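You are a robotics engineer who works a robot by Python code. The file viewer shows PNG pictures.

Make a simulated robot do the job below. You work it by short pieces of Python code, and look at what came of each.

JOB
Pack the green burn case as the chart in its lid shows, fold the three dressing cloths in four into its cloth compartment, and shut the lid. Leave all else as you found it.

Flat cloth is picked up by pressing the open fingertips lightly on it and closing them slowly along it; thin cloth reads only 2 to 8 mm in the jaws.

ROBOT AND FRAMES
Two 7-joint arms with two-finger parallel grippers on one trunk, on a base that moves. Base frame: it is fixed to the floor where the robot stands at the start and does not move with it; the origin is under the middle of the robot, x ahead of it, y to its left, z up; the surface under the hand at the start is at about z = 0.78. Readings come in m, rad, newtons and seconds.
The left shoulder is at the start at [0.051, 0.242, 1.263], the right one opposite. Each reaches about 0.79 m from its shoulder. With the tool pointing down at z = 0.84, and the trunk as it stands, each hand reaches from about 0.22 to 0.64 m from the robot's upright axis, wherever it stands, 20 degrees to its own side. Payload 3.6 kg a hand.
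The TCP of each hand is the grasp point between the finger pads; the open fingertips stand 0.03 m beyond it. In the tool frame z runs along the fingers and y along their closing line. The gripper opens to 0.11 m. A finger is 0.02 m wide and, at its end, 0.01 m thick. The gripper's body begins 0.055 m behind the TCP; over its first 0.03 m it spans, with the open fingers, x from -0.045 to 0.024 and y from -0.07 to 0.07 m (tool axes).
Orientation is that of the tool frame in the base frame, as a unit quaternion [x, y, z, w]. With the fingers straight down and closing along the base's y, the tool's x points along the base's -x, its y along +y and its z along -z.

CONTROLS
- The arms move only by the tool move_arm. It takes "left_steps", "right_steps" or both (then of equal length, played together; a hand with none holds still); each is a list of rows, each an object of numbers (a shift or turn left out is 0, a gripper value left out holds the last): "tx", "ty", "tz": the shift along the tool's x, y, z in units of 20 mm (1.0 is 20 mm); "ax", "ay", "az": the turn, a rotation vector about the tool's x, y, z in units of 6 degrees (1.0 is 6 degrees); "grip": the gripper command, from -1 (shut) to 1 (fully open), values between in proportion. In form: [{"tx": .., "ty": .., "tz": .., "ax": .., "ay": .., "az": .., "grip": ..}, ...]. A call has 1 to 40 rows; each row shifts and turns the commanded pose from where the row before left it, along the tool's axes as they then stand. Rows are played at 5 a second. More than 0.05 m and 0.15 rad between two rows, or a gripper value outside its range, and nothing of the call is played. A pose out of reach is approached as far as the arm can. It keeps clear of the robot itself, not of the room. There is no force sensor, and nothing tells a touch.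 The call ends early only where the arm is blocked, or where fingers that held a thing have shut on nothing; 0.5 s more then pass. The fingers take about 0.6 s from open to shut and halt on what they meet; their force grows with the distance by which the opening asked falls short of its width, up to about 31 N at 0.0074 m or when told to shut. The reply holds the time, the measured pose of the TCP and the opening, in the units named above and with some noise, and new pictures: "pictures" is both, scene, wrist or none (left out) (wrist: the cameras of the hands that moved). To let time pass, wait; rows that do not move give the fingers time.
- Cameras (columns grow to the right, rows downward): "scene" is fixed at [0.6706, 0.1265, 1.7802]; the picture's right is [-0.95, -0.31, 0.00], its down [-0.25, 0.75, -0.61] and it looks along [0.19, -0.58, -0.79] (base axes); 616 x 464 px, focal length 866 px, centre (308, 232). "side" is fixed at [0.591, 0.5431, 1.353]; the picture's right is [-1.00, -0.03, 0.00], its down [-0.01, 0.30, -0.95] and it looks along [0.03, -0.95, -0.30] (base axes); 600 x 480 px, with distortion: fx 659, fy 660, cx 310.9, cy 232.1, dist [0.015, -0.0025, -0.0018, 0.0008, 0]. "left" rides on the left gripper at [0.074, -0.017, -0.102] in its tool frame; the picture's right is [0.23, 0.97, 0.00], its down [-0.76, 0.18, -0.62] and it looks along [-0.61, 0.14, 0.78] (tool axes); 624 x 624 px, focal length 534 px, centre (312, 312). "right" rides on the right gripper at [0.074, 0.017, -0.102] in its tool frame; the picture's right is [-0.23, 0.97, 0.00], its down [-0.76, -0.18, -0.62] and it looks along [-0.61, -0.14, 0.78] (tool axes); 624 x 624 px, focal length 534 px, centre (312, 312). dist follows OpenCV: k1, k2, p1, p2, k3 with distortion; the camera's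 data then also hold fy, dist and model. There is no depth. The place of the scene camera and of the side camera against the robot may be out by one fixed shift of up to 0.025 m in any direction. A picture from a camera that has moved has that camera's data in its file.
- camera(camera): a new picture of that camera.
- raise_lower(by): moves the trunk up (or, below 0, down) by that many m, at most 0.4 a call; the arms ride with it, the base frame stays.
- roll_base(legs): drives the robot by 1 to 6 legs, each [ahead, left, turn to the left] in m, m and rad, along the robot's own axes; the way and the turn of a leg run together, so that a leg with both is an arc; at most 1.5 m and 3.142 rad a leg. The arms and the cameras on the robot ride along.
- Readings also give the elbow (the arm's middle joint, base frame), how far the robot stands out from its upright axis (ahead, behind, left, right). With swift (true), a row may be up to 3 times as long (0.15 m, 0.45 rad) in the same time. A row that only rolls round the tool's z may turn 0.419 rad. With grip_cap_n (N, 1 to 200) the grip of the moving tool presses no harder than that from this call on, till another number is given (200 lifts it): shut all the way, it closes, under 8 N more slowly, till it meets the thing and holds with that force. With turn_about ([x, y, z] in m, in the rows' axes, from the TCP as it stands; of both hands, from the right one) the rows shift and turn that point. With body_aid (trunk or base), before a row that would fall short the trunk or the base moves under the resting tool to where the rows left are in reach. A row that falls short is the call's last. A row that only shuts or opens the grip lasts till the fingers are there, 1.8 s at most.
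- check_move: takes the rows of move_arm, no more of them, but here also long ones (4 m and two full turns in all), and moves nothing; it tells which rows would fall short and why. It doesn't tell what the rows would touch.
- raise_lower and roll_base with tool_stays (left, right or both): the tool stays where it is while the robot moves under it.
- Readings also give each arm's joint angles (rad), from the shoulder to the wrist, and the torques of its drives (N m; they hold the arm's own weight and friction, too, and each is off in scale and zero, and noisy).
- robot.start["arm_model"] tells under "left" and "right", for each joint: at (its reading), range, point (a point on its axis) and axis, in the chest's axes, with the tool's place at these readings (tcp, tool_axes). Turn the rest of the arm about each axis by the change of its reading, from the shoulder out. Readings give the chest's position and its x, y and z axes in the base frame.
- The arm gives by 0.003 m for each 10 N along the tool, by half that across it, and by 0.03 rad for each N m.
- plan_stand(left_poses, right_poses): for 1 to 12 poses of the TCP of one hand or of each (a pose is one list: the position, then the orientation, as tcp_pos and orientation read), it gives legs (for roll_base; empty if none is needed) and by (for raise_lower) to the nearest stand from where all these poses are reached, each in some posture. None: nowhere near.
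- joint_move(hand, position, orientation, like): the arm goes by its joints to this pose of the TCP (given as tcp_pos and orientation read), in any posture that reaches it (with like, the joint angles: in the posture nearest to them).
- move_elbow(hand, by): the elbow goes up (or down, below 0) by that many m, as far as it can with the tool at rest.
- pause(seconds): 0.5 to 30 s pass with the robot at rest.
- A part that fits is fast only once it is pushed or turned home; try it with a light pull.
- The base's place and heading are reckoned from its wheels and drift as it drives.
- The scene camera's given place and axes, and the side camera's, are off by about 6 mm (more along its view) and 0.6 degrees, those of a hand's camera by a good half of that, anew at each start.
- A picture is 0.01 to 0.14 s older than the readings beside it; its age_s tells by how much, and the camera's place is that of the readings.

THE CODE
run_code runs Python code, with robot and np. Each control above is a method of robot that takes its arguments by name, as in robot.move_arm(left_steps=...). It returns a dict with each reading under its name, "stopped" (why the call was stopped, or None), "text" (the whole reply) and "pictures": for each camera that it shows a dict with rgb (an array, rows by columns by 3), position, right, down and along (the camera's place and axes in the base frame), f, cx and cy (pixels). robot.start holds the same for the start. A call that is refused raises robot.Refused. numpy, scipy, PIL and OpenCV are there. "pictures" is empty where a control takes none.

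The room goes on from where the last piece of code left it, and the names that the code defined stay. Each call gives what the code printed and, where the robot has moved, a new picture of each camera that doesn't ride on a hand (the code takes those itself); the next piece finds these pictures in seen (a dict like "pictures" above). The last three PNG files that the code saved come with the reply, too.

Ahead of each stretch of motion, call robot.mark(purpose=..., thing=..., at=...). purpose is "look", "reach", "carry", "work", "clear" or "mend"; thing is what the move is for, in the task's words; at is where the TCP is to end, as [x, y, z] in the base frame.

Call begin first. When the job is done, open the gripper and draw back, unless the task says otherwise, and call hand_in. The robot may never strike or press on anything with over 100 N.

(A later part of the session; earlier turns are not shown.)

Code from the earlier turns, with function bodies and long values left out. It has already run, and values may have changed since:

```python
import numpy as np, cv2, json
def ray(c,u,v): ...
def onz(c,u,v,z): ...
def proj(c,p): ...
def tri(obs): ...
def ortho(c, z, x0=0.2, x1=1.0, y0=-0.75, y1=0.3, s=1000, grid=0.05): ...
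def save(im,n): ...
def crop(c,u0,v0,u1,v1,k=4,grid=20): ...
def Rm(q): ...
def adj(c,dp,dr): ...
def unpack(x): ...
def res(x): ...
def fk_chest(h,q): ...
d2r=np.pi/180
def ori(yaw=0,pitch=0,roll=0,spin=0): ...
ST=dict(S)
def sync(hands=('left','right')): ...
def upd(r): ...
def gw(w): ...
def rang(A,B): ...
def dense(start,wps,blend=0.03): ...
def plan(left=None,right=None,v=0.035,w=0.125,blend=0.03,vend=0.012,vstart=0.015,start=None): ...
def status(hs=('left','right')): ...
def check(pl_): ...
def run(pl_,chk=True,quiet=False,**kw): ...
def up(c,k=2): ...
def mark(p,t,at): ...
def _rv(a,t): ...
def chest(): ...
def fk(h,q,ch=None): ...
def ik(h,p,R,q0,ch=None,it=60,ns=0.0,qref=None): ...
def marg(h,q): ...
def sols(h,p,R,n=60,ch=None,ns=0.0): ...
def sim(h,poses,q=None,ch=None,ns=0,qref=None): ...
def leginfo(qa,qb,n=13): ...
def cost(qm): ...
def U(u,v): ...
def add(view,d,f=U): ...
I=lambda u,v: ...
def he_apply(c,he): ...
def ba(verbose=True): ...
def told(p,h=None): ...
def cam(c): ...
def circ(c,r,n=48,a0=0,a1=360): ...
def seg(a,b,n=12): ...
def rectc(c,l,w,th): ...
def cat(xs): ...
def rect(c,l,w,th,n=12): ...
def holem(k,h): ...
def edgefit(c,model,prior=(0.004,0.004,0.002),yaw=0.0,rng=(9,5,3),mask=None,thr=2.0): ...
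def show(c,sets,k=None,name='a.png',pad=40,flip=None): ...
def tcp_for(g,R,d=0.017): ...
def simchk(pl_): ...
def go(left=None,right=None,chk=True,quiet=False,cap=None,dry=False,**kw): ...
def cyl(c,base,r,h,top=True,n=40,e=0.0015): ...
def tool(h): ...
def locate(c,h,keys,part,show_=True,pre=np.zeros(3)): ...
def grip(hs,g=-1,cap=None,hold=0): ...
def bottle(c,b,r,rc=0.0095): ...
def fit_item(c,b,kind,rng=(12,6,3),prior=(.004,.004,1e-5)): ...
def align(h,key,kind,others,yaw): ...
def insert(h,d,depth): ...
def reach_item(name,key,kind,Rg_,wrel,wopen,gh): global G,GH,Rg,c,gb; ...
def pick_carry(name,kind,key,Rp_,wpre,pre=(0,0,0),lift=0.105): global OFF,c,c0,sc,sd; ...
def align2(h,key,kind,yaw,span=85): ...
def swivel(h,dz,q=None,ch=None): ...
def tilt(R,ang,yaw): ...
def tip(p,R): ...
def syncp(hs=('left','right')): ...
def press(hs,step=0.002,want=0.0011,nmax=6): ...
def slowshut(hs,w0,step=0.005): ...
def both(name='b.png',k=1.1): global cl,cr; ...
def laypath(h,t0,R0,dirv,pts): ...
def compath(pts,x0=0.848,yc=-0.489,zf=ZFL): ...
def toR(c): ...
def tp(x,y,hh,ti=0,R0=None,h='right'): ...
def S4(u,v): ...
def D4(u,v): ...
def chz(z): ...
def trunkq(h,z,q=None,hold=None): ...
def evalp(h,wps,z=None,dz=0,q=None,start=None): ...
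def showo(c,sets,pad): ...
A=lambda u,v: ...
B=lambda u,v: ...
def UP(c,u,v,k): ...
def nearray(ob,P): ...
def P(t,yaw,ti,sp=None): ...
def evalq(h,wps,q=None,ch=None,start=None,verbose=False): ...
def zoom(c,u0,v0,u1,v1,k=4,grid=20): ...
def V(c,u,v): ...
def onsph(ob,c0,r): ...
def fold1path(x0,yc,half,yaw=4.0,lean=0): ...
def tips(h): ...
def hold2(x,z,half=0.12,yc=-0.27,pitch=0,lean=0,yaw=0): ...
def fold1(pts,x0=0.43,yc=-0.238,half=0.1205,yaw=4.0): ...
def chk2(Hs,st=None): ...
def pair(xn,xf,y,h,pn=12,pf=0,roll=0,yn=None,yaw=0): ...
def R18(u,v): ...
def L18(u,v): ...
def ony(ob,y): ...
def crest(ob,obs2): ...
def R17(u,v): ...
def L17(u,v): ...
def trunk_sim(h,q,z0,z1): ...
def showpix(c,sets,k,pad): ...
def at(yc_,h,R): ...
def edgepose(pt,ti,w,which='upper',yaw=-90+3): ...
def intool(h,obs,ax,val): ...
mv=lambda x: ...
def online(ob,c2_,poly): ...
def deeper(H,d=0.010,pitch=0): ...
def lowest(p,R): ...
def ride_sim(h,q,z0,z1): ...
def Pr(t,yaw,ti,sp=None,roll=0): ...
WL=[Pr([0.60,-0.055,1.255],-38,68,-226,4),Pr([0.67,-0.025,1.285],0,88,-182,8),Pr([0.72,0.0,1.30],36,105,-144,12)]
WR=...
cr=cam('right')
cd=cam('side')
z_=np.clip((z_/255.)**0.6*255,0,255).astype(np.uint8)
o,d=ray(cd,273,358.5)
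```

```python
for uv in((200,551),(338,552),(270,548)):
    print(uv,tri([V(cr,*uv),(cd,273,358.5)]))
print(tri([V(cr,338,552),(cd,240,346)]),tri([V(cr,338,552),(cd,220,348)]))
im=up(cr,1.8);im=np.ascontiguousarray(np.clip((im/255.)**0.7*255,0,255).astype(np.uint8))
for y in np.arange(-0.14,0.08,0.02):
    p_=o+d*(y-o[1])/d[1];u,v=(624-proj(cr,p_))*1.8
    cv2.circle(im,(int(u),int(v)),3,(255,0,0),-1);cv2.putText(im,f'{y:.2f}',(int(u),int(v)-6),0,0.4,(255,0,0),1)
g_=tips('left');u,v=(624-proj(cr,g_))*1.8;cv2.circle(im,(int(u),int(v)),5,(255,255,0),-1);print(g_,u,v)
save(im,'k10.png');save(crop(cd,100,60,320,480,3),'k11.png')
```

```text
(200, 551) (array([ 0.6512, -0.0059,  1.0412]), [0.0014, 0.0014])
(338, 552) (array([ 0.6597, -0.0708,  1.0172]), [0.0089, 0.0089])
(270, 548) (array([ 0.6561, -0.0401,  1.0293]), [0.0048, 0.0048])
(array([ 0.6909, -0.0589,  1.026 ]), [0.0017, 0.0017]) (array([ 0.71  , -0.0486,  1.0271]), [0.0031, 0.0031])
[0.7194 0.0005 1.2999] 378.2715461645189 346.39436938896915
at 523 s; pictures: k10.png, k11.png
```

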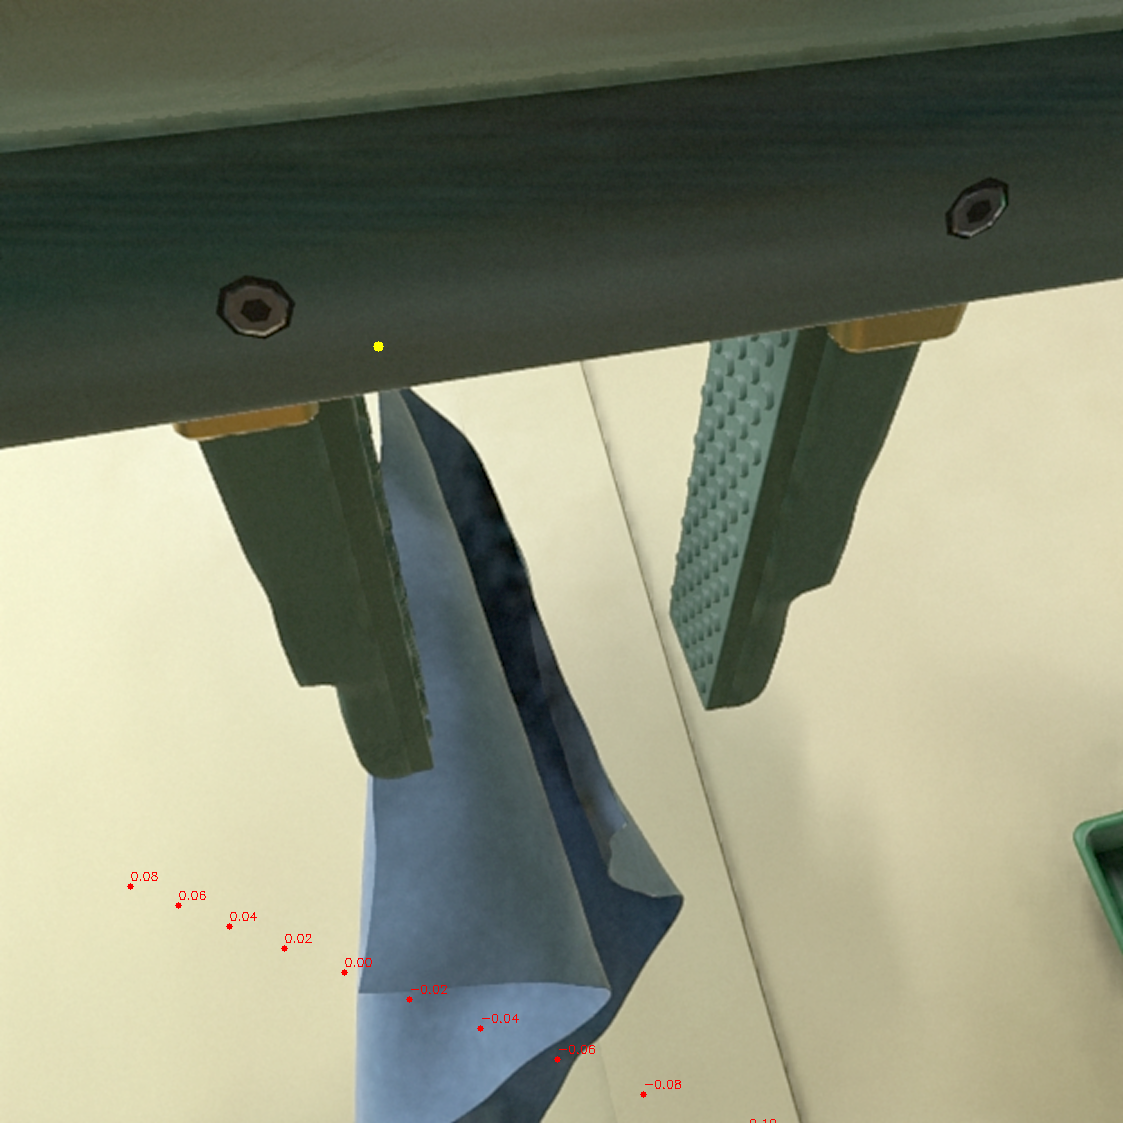

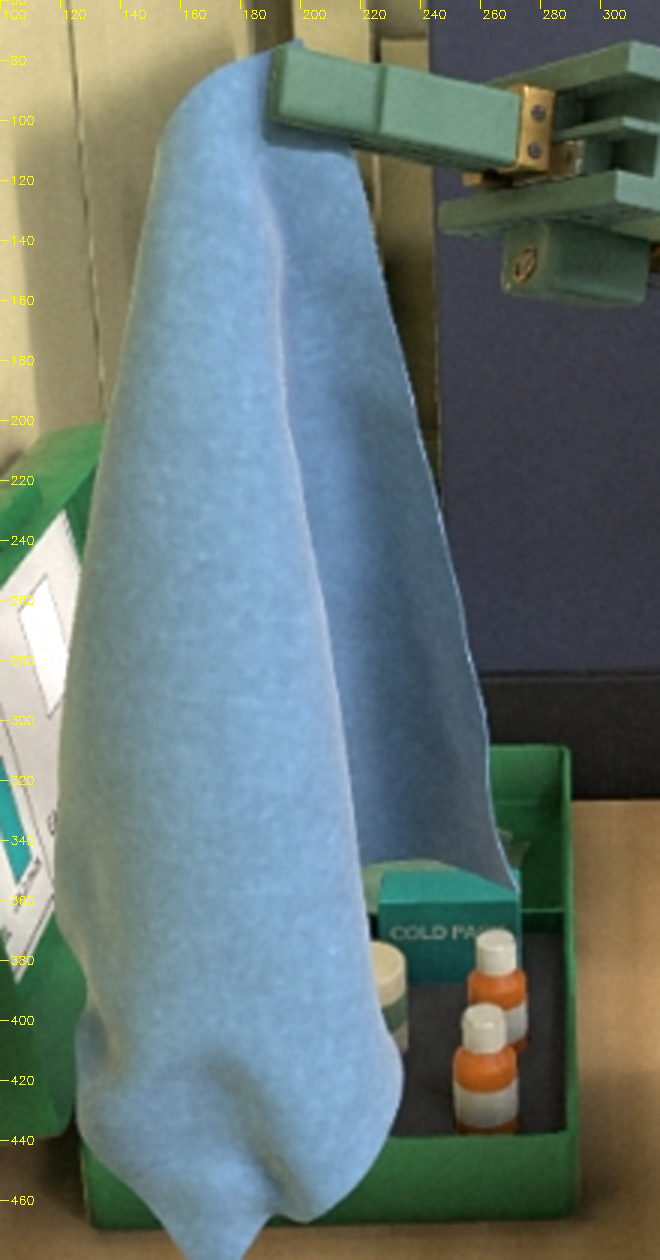

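```python
mark('work','blue dressing cloth: swing the second corner to the right hand',[0.695,-0.015,1.29])
WL=[Pr([0.72,-0.005,1.30],30,105,-150,40)]
evalq('left',WL)
go(left=WL,v=0.025,w=0.08)
upd(robot.pause(seconds=1.0))
cr=cam('right');cd=cam('side')
save(np.hstack([up(cr,1.5),cv2.resize(cd['rgb'],(1170,936),interpolation=cv2.INTER_CUBIC)]),'k12.png')
```

```text
left err 0.0 elbow min [0.395 0.126 1.143] end [0.4   0.165 1.155] wrist ymin -0.106 marg [1.88 0.45 1.53 0.85 2.49 1.03 0.87] q [ 1.08  0.18 -1.03  1.66 -0.17 -1.8  -2.13]
 sim left n 7 err 0.0 elbow ymin 0.12 zmin 1.142 wrist ymin -0.11 margin [1.88 0.43 1.53 0.85 2.46 1.02 0.87] q [ 1.08  0.18 -1.03  1.66 -0.17 -1.8  -2.13]
left tcp [0.6924, -0.014, 1.2941] err [-0.   1.2  0. ] rot 0.3 w 0.0019 elbow [0.4001, 0.165, 1.1539] q [1.079, 0.182, -1.026, 1.669, -0.175, -1.798, -2.135]
t 525.3 chest [0.1074, -0.1079, 1.3056] [0.998, -0.0018, -0.0624] base [0.0853, -0.108, -0.004] out [0.64, 0.33, 0.34, 0.3]
at 527 s; pictures: scene, side
```

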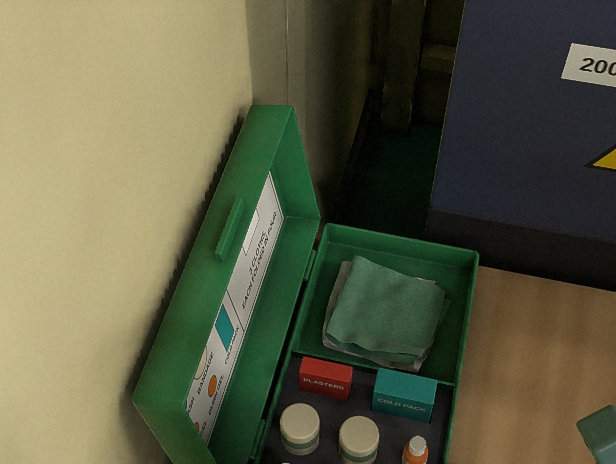

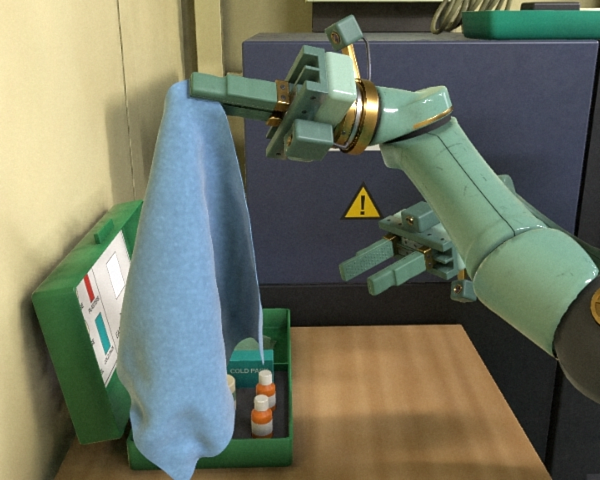

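View /k12.png

```text
The path /k12.png does not exist. Please provide a valid path.
```

```python
cr=cam('right');cd=cam('side')
save(up(cr,1.8),'k13.png')
save(crop(cd,100,60,320,480,3),'k14.png')
```

```text
at 530 s; pictures: k13.png, k14.png
```

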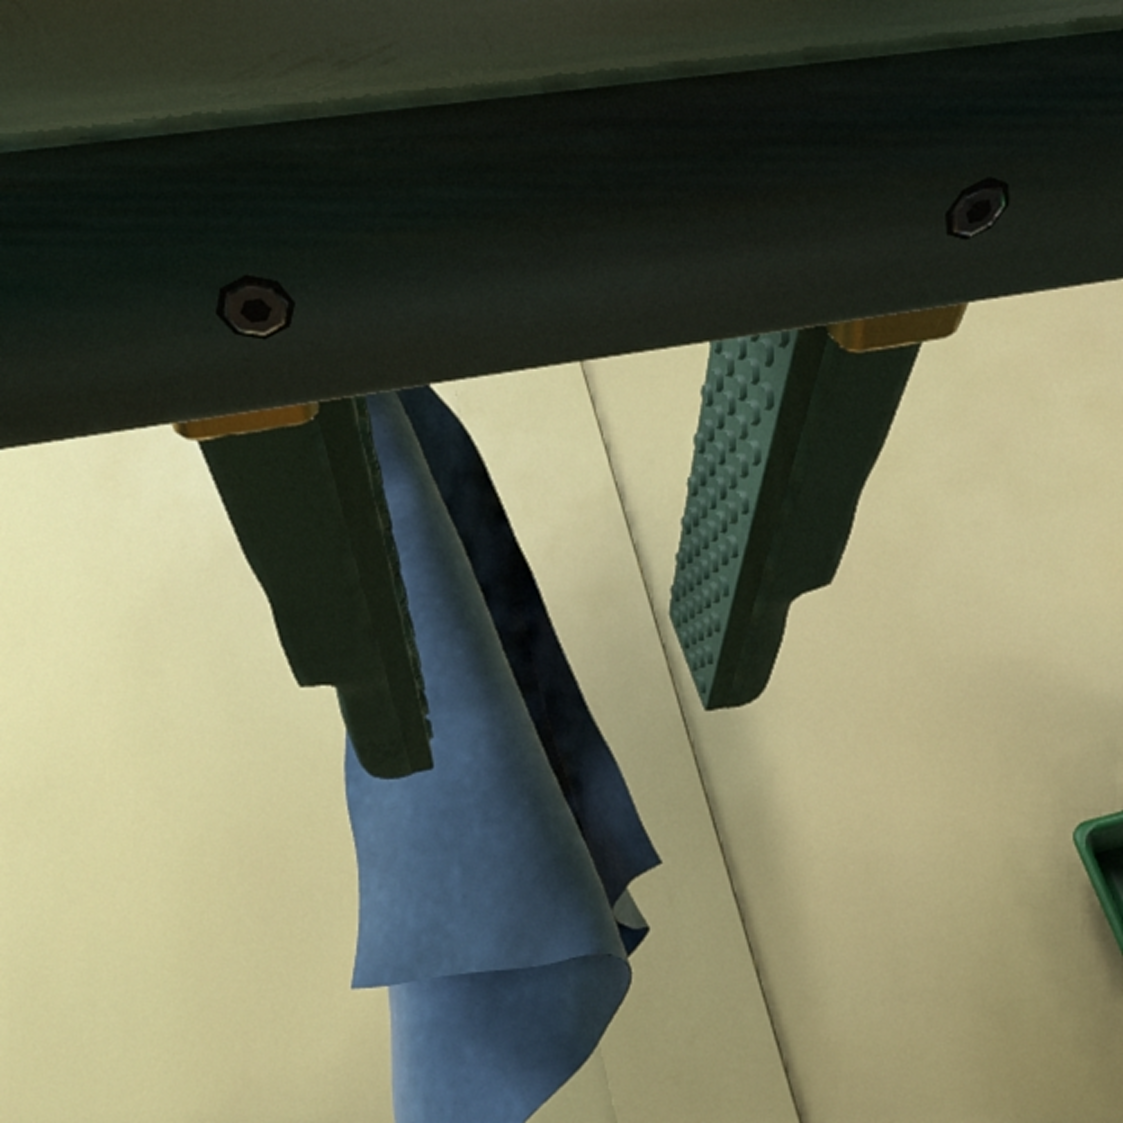

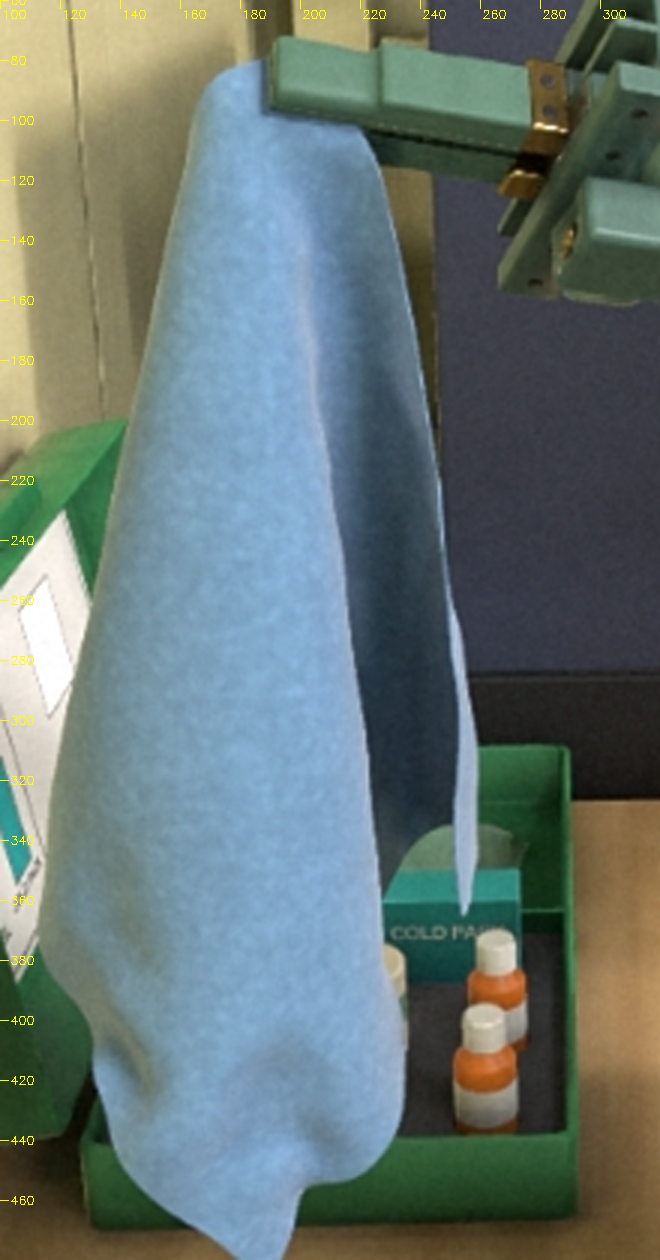

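```python
print(tri([V(cr,196,549),(cd,255,364)]))
def segd(a,b,c,d):
    s=np.linspace(0,1,15);A=a+np.outer(s,b-a);B=c+np.outer(s,d-c);return np.linalg.norm(A[:,None]-B[None],axis=2).min()
def armd(qL,qR,ch=None):
    pL,_,a,_=fk('left',qL,ch);pR,_,b,_=fk('right',qR,ch)
    A=[a[1],a[3],a[5],a[6],pL];B=[b[1],b[3],b[5],b[6],pR]
    return round(min(segd(A[i],A[i+1],B[j],B[j+1]) for i in range(4) for j in range(4)),3)
for tl,yw,ro,ry in(([0.70,0.03,1.32],60,-15,10),([0.68,0.06,1.32],70,-12,15),([0.66,0.08,1.32],80,-10,20),([0.70,0.0,1.32],55,-20,5)):
    for dz in(0,0.1):
        q0=swivel('left',dz) if dz else None
        print(tl,yw,ro,ry,dz)
        qL=evalq('left',[Pr(tl,yw,105,yw-180,ro)],q=q0)
        c2=np.array(tl)+[0.07*np.cos((yw+150)*d2r),0.07*np.sin((yw+150)*d2r),-0.26]
        qR=evalq('right',[P(c2,ry,76)])
        print('  armd',armd(qL,qR))
```

```text
(array([0.6666, 0.0111, 1.044 ]), [0.0018, 0.0018])
[0.7, 0.03, 1.32] 60 -15 10 0
left err 0.0 elbow min [0.393 0.018 1.146] end [0.393 0.018 1.187] wrist ymin -0.161 marg [1.83 0.08 1.55 0.88 2.13 0.7  0.98] q [ 1.13 -0.32 -0.62  0.91 -0.73 -2.16 -0.98]
right err 0.0008 elbow min [ 0.141 -0.303  0.995] end [ 0.213 -0.218  1.034] wrist ymin -0.239 marg [1.17 0.02 1.92 0.39 2.24 1.85 2.09] q [ 0.29 -0.38 -0.65  1.54 -0.63 -0.91  0.91]
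  armd 0.092
[0.7, 0.03, 1.32] 60 -15 10 0.1
left err 0.0 elbow min [0.415 0.049 1.205] end [0.415 0.049 1.214] wrist ymin -0.161 marg [1.55 0.21 1.1  0.88 2.56 0.35 1.48] q [ 1.27 -0.19 -0.99  0.91 -0.08 -2.51 -0.68]
right err 0.0008 elbow min [ 0.141 -0.303  0.995] end [ 0.213 -0.218  1.034] wrist ymin -0.239 marg [1.17 0.02 1.92 0.39 2.24 1.85 2.09] q [ 0.29 -0.38 -0.65  1.54 -0.63 -0.91  0.91]
  armd 0.124
[0.68, 0.06, 1.32] 70 -12 15 0
left err 0.0 elbow min [0.393 0.022 1.143] end [0.395 0.022 1.186] wrist ymin -0.144 marg [1.84 0.09 1.55 0.87 2.1  0.57 0.96] q [ 1.13 -0.31 -0.55  0.9  -0.76 -2.29 -0.99]
right err 0.0008 elbow min [ 0.139 -0.309  0.994] end [ 0.206 -0.217  1.032] wrist ymin -0.243 marg [1.17 0.02 1.9  0.38 2.26 1.84 2.2 ] q [ 0.26 -0.38 -0.67  1.56 -0.55 -0.87  0.8 ]
  armd 0.093
[0.68, 0.06, 1.32] 70 -12 15 0.1
left err 0.0 elbow min [0.413 0.052 1.198] end [0.413 0.052 1.207] wrist ymin -0.144 marg [1.55 0.21 1.1  0.87 2.56 0.21 1.47] q [ 1.24 -0.19 -0.89  0.9  -0.12 -2.65 -0.68]
right err 0.0008 elbow min [ 0.139 -0.309  0.994] end [ 0.206 -0.217  1.032] wrist ymin -0.243 marg [1.17 0.02 1.9  0.38 2.26 1.84 2.2 ] q [ 0.26 -0.38 -0.67  1.56 -0.55 -0.87  0.8 ]
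  armd 0.121
[0.66, 0.08, 1.32] 80 -10 20 0
left err 0.0001 elbow min [0.393 0.019 1.142] end [0.396 0.019 1.192] wrist ymin -0.132 marg [1.82 0.07 1.55 0.8  2.06 0.43 0.96] q [ 1.14 -0.33 -0.45  0.83 -0.8  -2.43 -0.94]
right err 0.0008 elbow min [ 0.141 -0.31   0.994] end [ 0.196 -0.217  1.029] wrist ymin -0.243 marg [1.17 0.02 1.91 0.38 2.25 1.84 2.36] q [ 0.23 -0.38 -0.66  1.6  -0.45 -0.81  0.64]
  armd 0.1
[0.66, 0.08, 1.32] 80 -10 20 0.1
left err 0.0001 elbow min [0.411 0.045 1.192] end [0.411 0.045 1.205] wrist ymin -0.132 marg [1.56 0.18 1.1  0.8  2.56 0.07 1.47] q [ 1.22 -0.22 -0.75  0.83 -0.18 -2.79 -0.64]
right err 0.0008 elbow min [ 0.141 -0.31   0.994] end [ 0.196 -0.217  1.029] wrist ymin -0.243 marg [1.17 0.02 1.91 0.38 2.25 1.84 2.36] q [ 0.23 -0.38 -0.66  1.6  -0.45 -0.81  0.64]
  armd 0.122
[0.7, 0.0, 1.32] 55 -20 5 0
left err 0.0 elbow min [0.388 0.003 1.146] end [0.388 0.003 1.19 ] wrist ymin -0.185 marg [1.83 0.03 1.55 0.86 2.12 0.73 0.97] q [ 1.14 -0.38 -0.63  0.89 -0.74 -2.13 -0.89]
right err 0.0006 elbow min [ 0.136 -0.302  0.995] end [ 0.204 -0.218  1.031] wrist ymin -0.239 marg [1.15 0.02 1.93 0.38 2.17 1.85 2.03] q [ 0.26 -0.38 -0.64  1.57 -0.69 -0.97  0.97]
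  armd 0.091
[0.7, 0.0, 1.32] 55 -20 5 0.1
left err 0.0 elbow min [0.41  0.033 1.205] end [0.41  0.033 1.217] wrist ymin -0.185 marg [1.55 0.15 1.09 0.86 2.56 0.4  1.48] q [ 1.28 -0.25 -1.    0.89 -0.1  -2.47 -0.61]
right err 0.0006 elbow min [ 0.136 -0.302  0.995] end [ 0.204 -0.218  1.031] wrist ymin -0.239 marg [1.15 0.02 1.93 0.38 2.17 1.85 2.03] q [ 0.26 -0.38 -0.64  1.57 -0.69 -0.97  0.97]
  armd 0.122
at 530 s; pictures: none, as the robot has not moved
```

```python
WL=[Pr([0.71,0.015,1.32],48,105,-132,14),Pr([0.695,0.04,1.335],66,105,-114,-10)]
WR=[P([0.56,-0.085,1.07],26,81)+(gw(0.04),),P([0.555,-0.03,1.075],16,86)+(gw(0.04),)]
qL=evalq('left',WL);qR=evalq('right',WR);print(armd(qL,qR))
go(left=WL,right=WR,v=0.025,w=0.10,dry=True)
qR2=evalq('right',WR+[P([0.655,0.0,1.085],12,86)]);print(armd(qL,qR2))
go(left=WL+[WL[-1]],right=WR+[P([0.655,0.0,1.085],12,86)],v=0.025,w=0.10,dry=True)
```

```text
left err 0.0001 elbow min [0.398 0.015 1.149] end [0.399 0.015 1.203] wrist ymin -0.158 marg [1.78 0.07 1.56 0.81 2.14 0.63 0.96] q [ 1.19 -0.34 -0.59  0.84 -0.72 -2.23 -1.04]
right err 0.0083 elbow min [ 0.086 -0.305  0.994] end [ 0.091 -0.218  1.022] wrist ymin -0.239 marg [0.98 0.02 1.96 0.36 2.18 1.89 2.56] q [-0.15 -0.38 -0.6   1.88 -0.68 -0.48  0.44]
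0.144
 sim left n 11 err 0.0 elbow ymin 0.015 zmin 1.149 wrist ymin -0.158 margin [1.78 0.07 1.56 0.81 2.15 0.63 0.95] q [ 1.19 -0.34 -0.59  0.84 -0.72 -2.24 -1.03]
 sim right n 11 err 0.0038 elbow ymin -0.313 zmin 0.994 wrist ymin -0.247 margin [0.98 0.02 1.96 0.36 2.18 1.87 2.55] q [-0.14 -0.38 -0.61  1.88 -0.68 -0.48  0.45]
every row is in reach
right err 0.013 elbow min [ 0.088 -0.305  0.994] end [ 0.217 -0.218  1.035] wrist ymin -0.239 marg [0.99 0.02 1.95 0.36 2.01 1.89 2.02] q [ 0.3  -0.38 -0.62  1.48 -0.86 -0.67  0.98]
0.119
 sim left n 16 err 0.0 elbow ymin 0.015 zmin 1.149 wrist ymin -0.158 margin [1.78 0.07 1.56 0.81 2.15 0.63 0.94] q [ 1.19 -0.34 -0.59  0.84 -0.72 -2.24 -1.03]
 sim right n 16 err 0.0032 elbow ymin -0.314 zmin 0.993 wrist ymin -0.247 margin [0.99 0.02 1.95 0.36 2.01 1.87 2.02] q [ 0.3  -0.38 -0.62  1.48 -0.86 -0.67  0.98]
every row is in reach
at 530 s; pictures: scene, side
```

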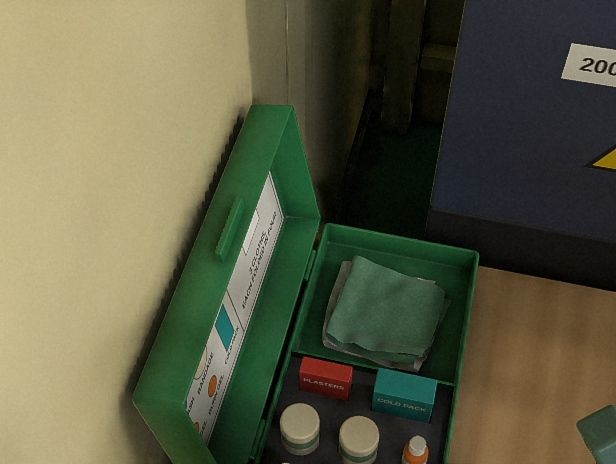

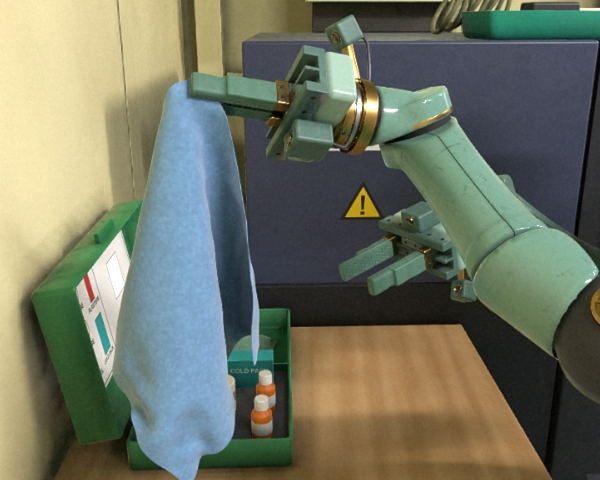

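```python
WR=[P([0.566,-0.115,1.07],31,80)+(gw(0.04),),P([0.568,-0.09,1.072],26,84)+(gw(0.04),)]
mark('reach','blue dressing cloth, second corner',WR[-1][0])
go(left=WL,right=WR,v=0.025,w=0.09)
upd(robot.pause(seconds=1.0))
```

```text
sim left n 12 err 0.0 elbow ymin 0.015 zmin 1.149 wrist ymin -0.158 margin [1.78 0.07 1.56 0.81 2.15 0.63 0.94] q [ 1.19 -0.34 -0.59  0.84 -0.72 -2.24 -1.03]
 sim right n 12 err 0.0002 elbow ymin -0.323 zmin 0.993 wrist ymin -0.255 margin [1.05 0.12 2.18 0.36 2.21 1.85 2.74] q [-0.1  -0.28 -0.39  2.05  0.29 -0.65 -0.26]
left tcp [0.6843, 0.0138, 1.3274] err [-0.1  0.8  0. ] rot 0.4 w 0.0019 elbow [0.398, 0.016, 1.2001] q [1.183, -0.33, -0.59, 0.867, -0.717, -2.231, -1.056]
right tcp [0.5422, -0.1026, 1.0764] err [1.  0.5 1.3] rot 0.3 w 0.041 elbow [0.1381, -0.319, 0.9928] q [0.017, -0.052, -0.546, 2.054, 0.0, -0.679, 0.264]
t 533.1 chest [0.1075, -0.1081, 1.3054] [0.998, -0.0018, -0.0626] base [0.0853, -0.108, -0.004] out [0.64, 0.33, 0.31, 0.3]
at 534 s; pictures: scene, side
```

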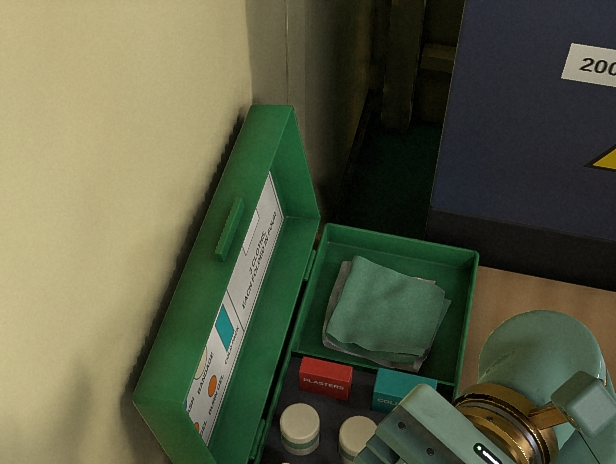

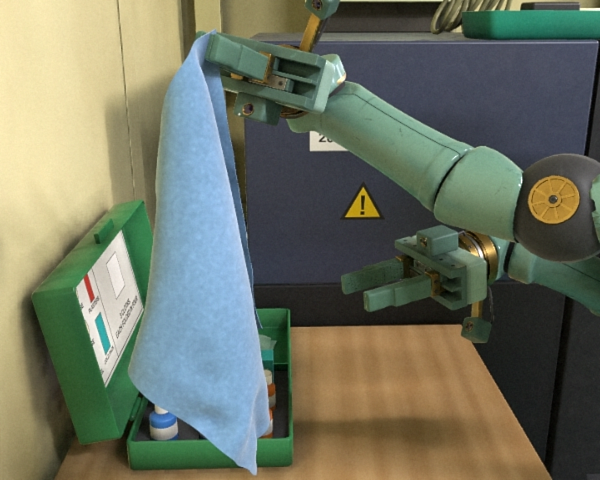

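```python
cr=cam('right');cd=cam('side')
save(up(cr,1.8),'k15.png')
save(crop(cd,120,40,380,480,3),'k16.png')
```

```text
at 536 s; pictures: k15.png, k16.png
```

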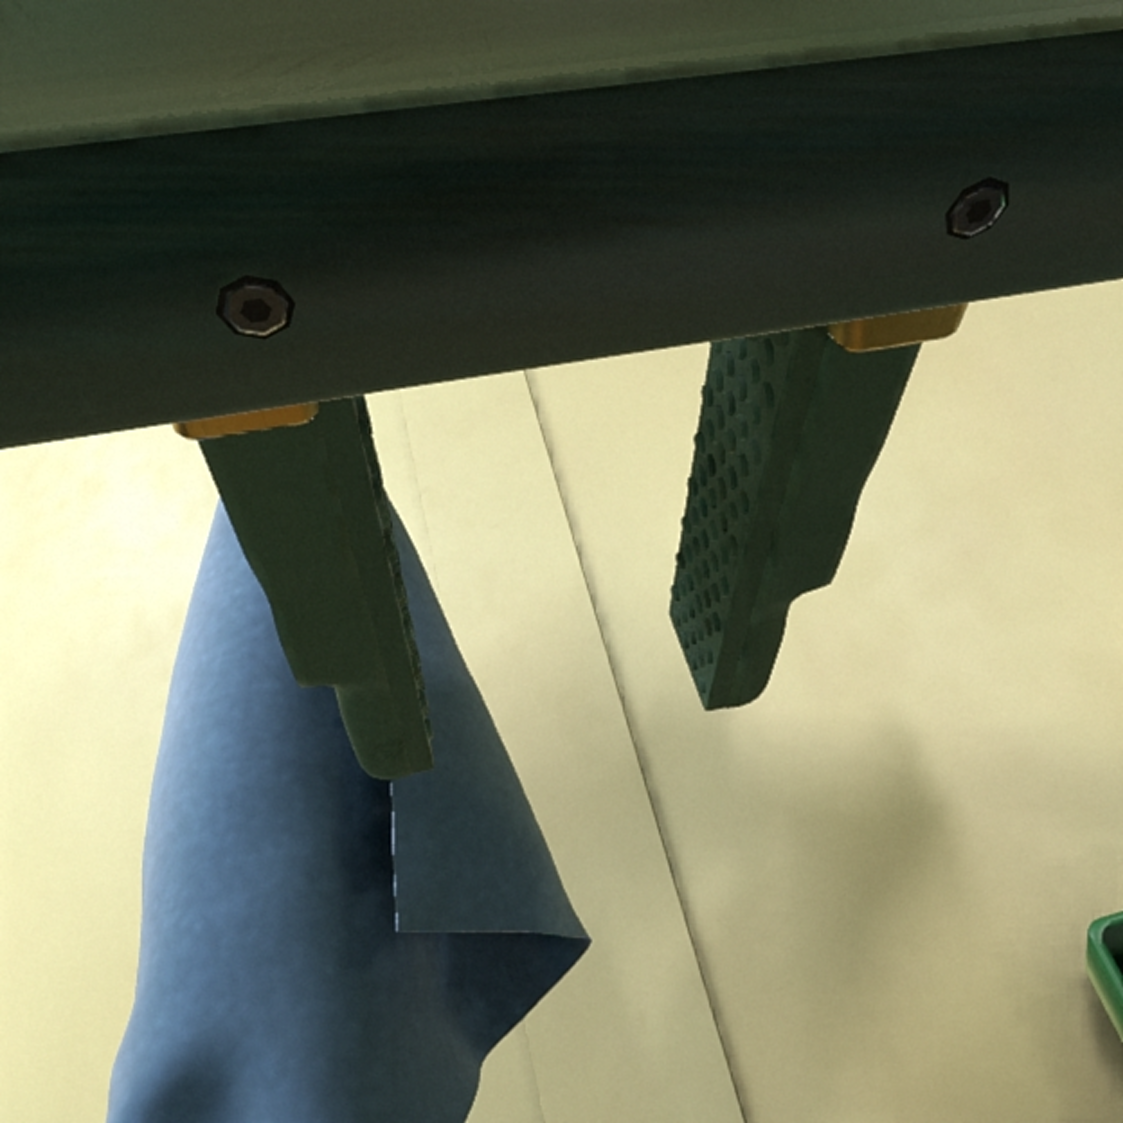

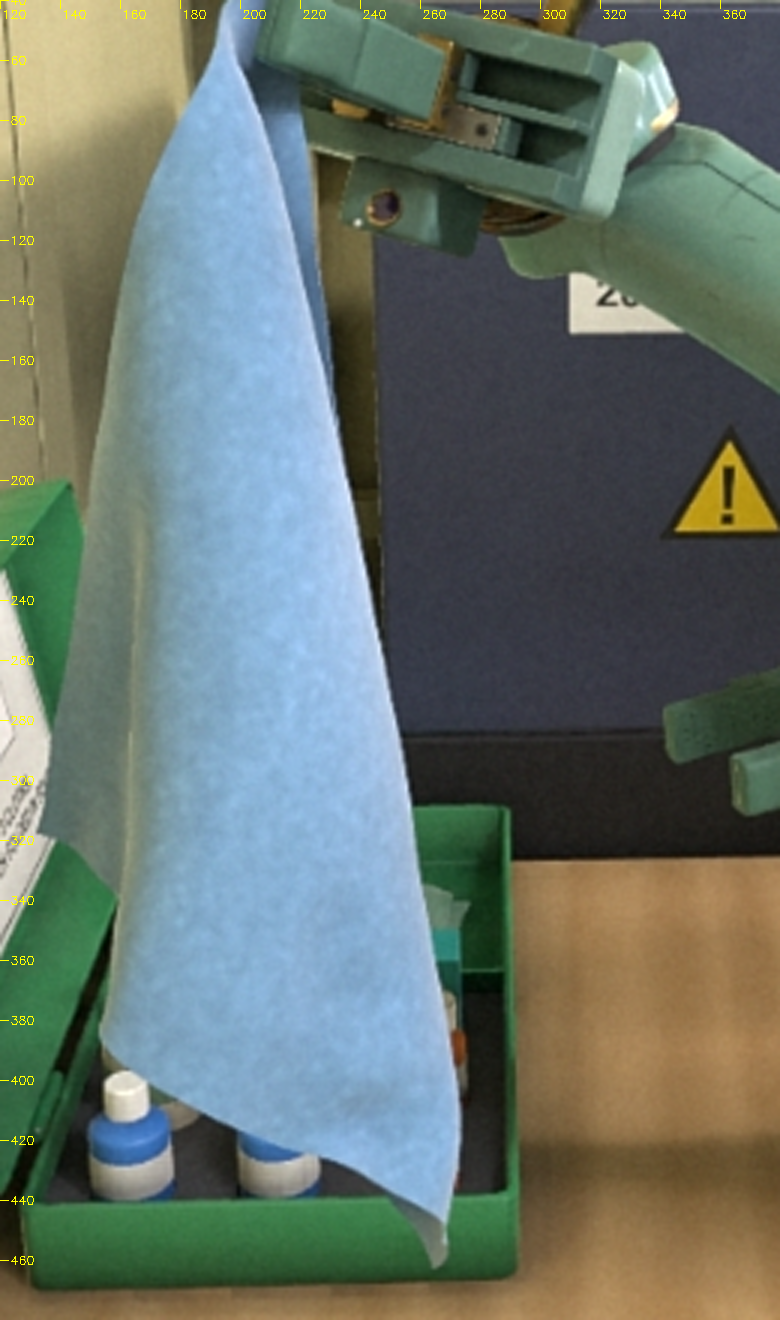

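```python
cr=cam('right');cd=cam('side')
save(np.hstack([up(cr,1.5),cv2.resize(cd['rgb'],(1170,936),interpolation=cv2.INTER_CUBIC)]),'k17.png')
g_=tips('left')
for r_ in(0.26,0.27,0.28): print(onsph(V(cr,221,518),g_,r_))
print(tri([V(cr,221,518),(cd,261,327)]))
```

```text
[array([0.6874, 0.0158, 1.076 ]), array([0.814 , 0.092 , 1.1094])]
[array([0.6629, 0.001 , 1.0696]), array([0.8385, 0.1067, 1.1158])]
[array([ 0.6432, -0.0108,  1.0644]), array([0.8581, 0.1186, 1.121 ])]
(array([ 0.6622, -0.0014,  1.0733]), [0.0044, 0.0044])
at 539 s; pictures: none, as the robot has not moved
```

```python
save(up(cr,1.5),'k18.png');save(crop(cd,120,40,380,480,3),'k19.png')
g_=tips('left')
for uv in((221,518),(275,519),(310,520),(328,522)):
    print(uv,[onsph(V(cr,*uv),g_,r_)[0] for r_ in (0.268,0.275)])
```

```text
(221, 518) [array([0.6673, 0.0037, 1.0707]), array([ 0.6527, -0.0052,  1.0669])]
(275, 519) [array([ 0.7061, -0.0051,  1.0709]), array([ 0.6837, -0.0159,  1.0658])]
(310, 520) [array([ 0.7642, -0.0007,  1.0764]), array([ 0.7195, -0.019 ,  1.0674])]
(328, 522) [array([ 0.7642, -0.012 ,  1.0719]), array([ 0.7642, -0.012 ,  1.0719])]
at 539 s; pictures: k18.png, k19.png
```

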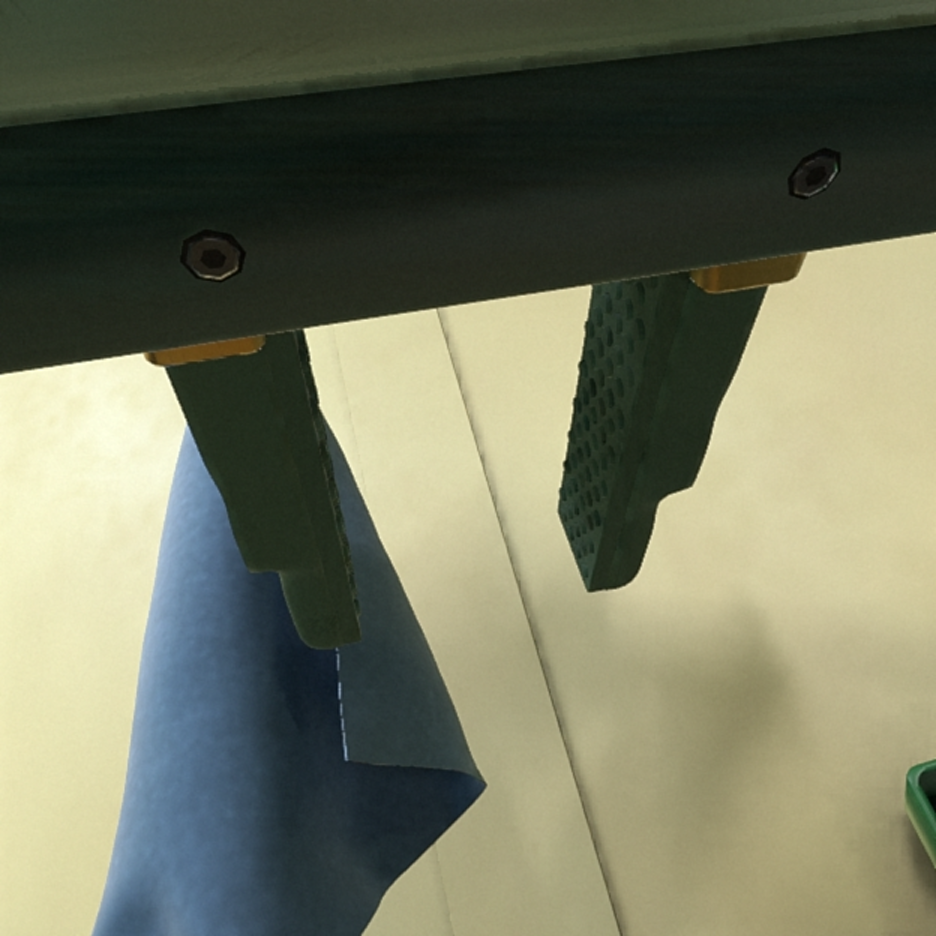

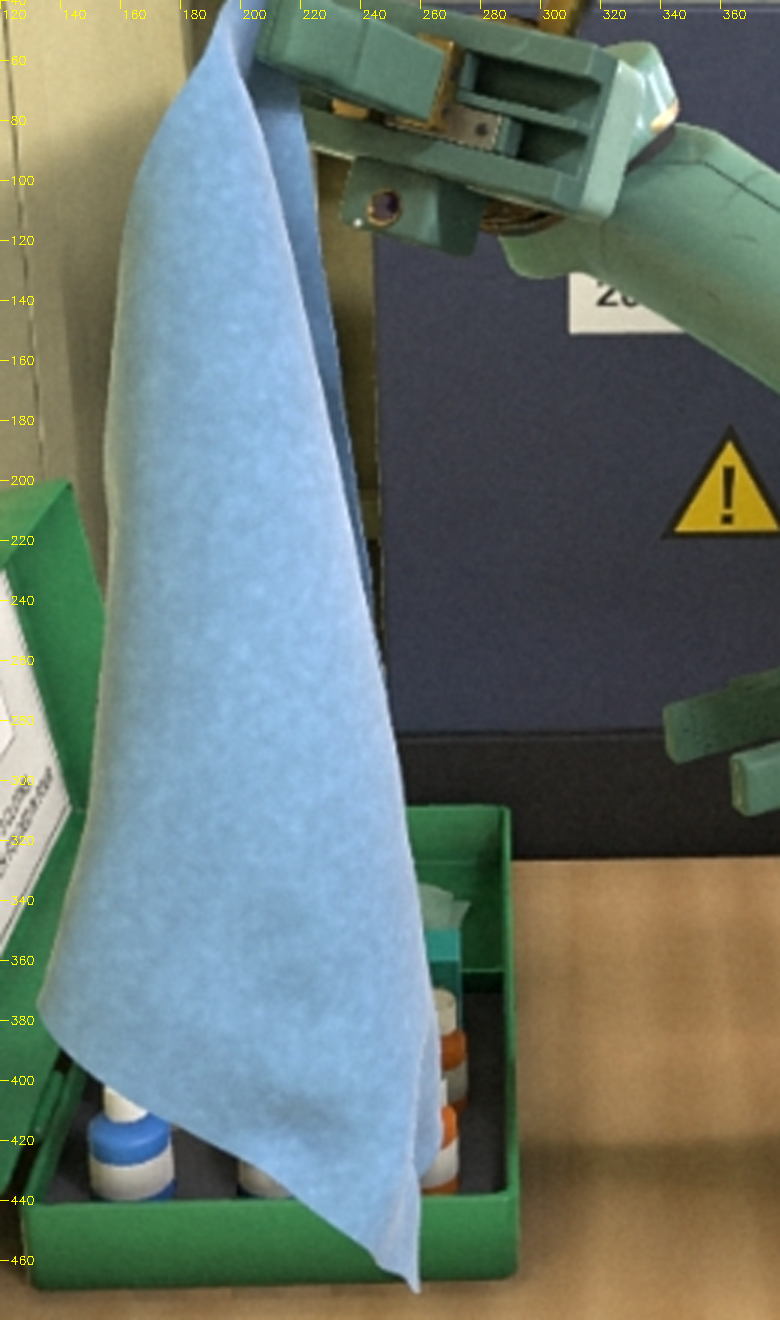

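```python
upd(robot.pause(seconds=4))
ims=[];sd=[]
for i in range(4):
    c_=cam('right');ims.append(zoom(c_,120,380,360,624,1.6,0));d_=cam('side');sd.append(crop(d_,110,200,350,480,1.6,0))
cr=c_;cd=d_
save(np.vstack([np.hstack(ims),np.hstack(sd)]),'k20.png')
```

```text
at 543 s; pictures: scene, side, k20.png
```

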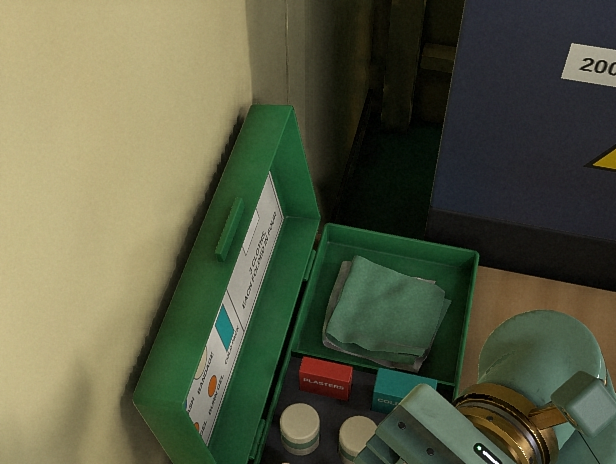

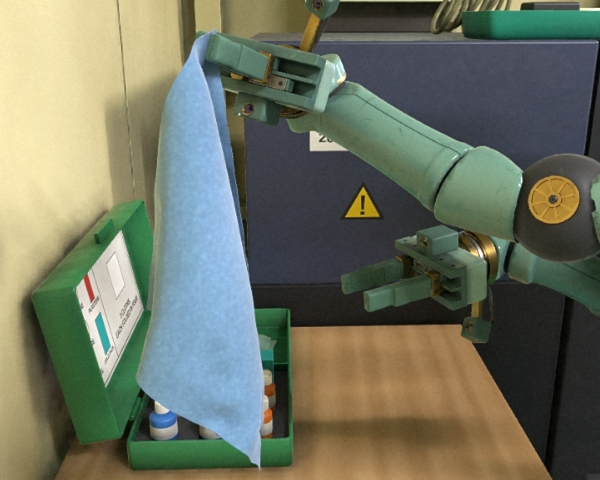

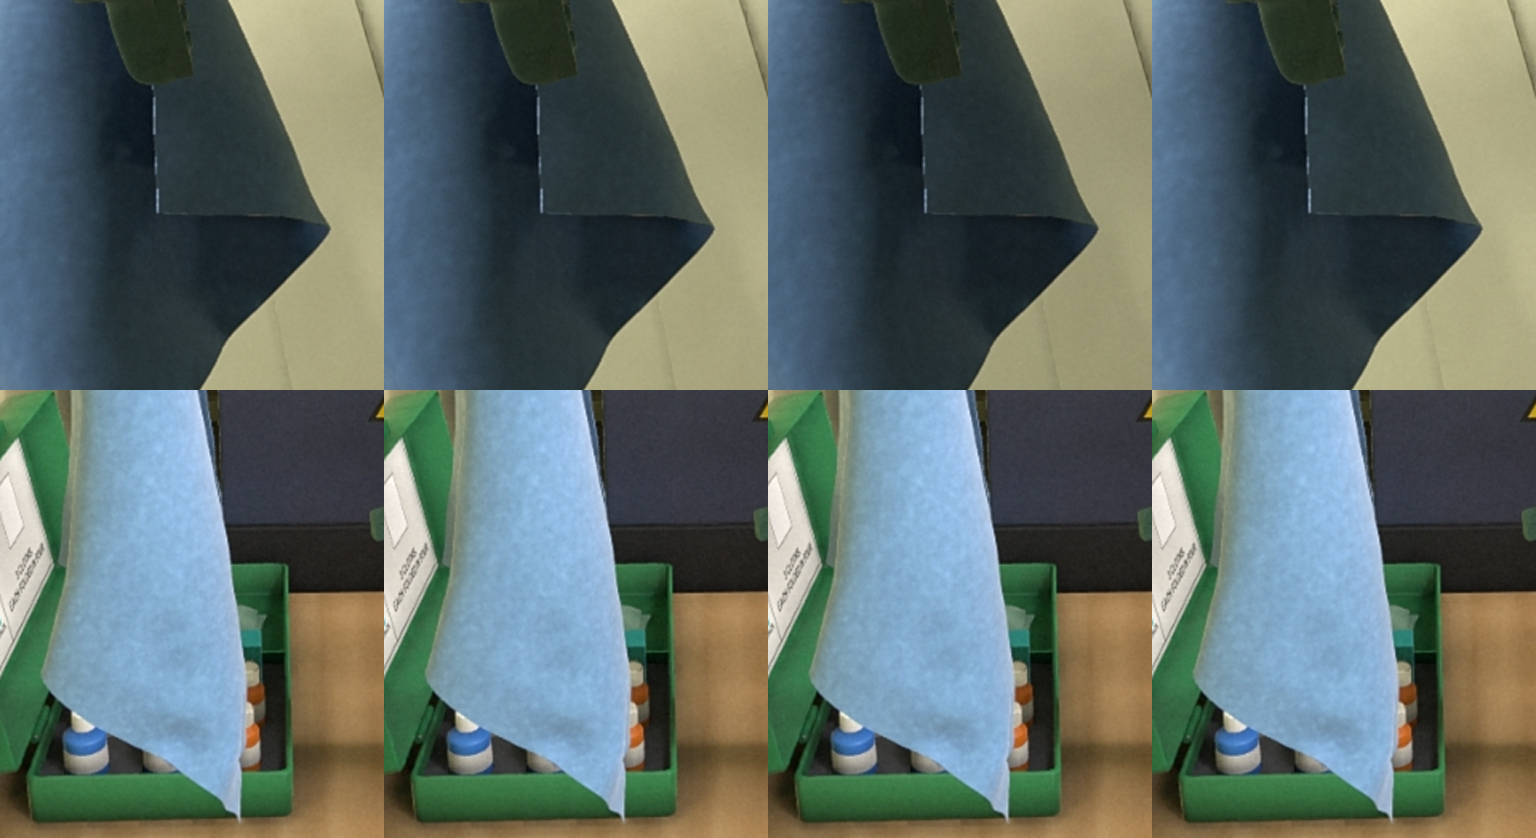

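```python
cr0=cr
print(tri([V(cr,218,513),(cd,256,327)]))
WR=[P([0.59,-0.035,1.075],12,86)+(gw(0.045),),P([0.622,0.002,1.078],2,88)+(gw(0.045),)]
qR=evalq('right',WR);print(armd(np.array(ST['left_joint angles']),qR))
qR2=evalq('right',WR+[P([0.688,-0.005,1.082],-3,88)]);print(armd(np.array(ST['left_joint angles']),qR2))
go(right=WR+[P([0.688,-0.005,1.082],-3,88)],dry=True)
```

```text
(array([0.6664, 0.0028, 1.0763]), [0.0035, 0.0035])
right err 0.0026 elbow min [ 0.114 -0.285  0.998] end [ 0.208 -0.215  1.034] wrist ymin -0.161 marg [1.08 0.02 1.79 0.51 1.75 1.9  1.59] q [ 0.28 -0.38 -0.78  1.42 -1.11 -0.96  1.41]
0.119
right err 0.0039 elbow min [ 0.115 -0.286  0.998] end [ 0.282 -0.215  1.068] wrist ymin -0.162 marg [1.08 0.02 1.77 0.51 1.74 1.75 1.37] q [ 0.57 -0.38 -0.8   1.13 -0.98 -1.11  1.64]
0.128
 sim right n 7 err 0.0039 elbow ymin -0.286 zmin 0.998 wrist ymin -0.162 margin [1.08 0.02 1.77 0.51 1.74 1.75 1.37] q [ 0.57 -0.38 -0.8   1.13 -0.98 -1.11  1.64]
every row is in reach
at 543 s; pictures: scene, side
```

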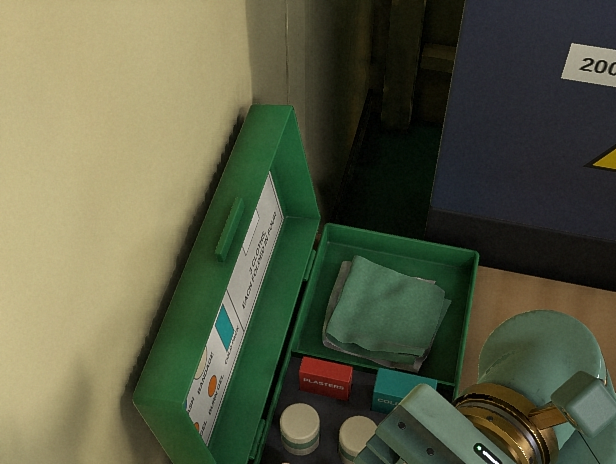

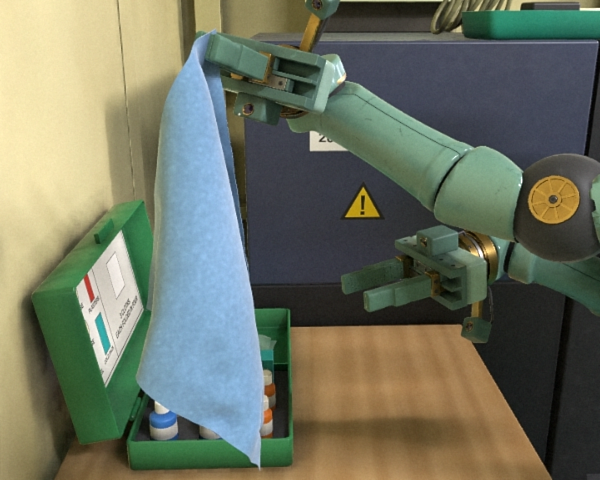

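```python
mark('reach','blue dressing cloth, second corner',WR[-1][0])
go(right=WR,v=0.02,w=0.07)
cr=cam('right');cd=cam('side')
save(up(cr,1.8),'k21.png')
```

```text
sim right n 7 err 0.002 elbow ymin -0.288 zmin 0.997 wrist ymin -0.163 margin [1.09 0.02 1.79 0.51 1.75 1.9  1.59] q [ 0.28 -0.38 -0.78  1.42 -1.11 -0.97  1.41]
right tcp [0.5929, 0.0018, 1.08] err [0.9 0.8 1. ] rot 0.3 w 0.0441 elbow [0.2819, -0.2641, 1.0459] q [0.56, -0.195, -1.107, 1.422, -0.67, -1.372, 1.689]
t 546.2 chest [0.1075, -0.1081, 1.3053] [0.998, -0.0018, -0.0626] base [0.0854, -0.108, -0.004] out [0.64, 0.33, 0.31, 0.3]
at 547 s; pictures: scene, side, k21.png
```

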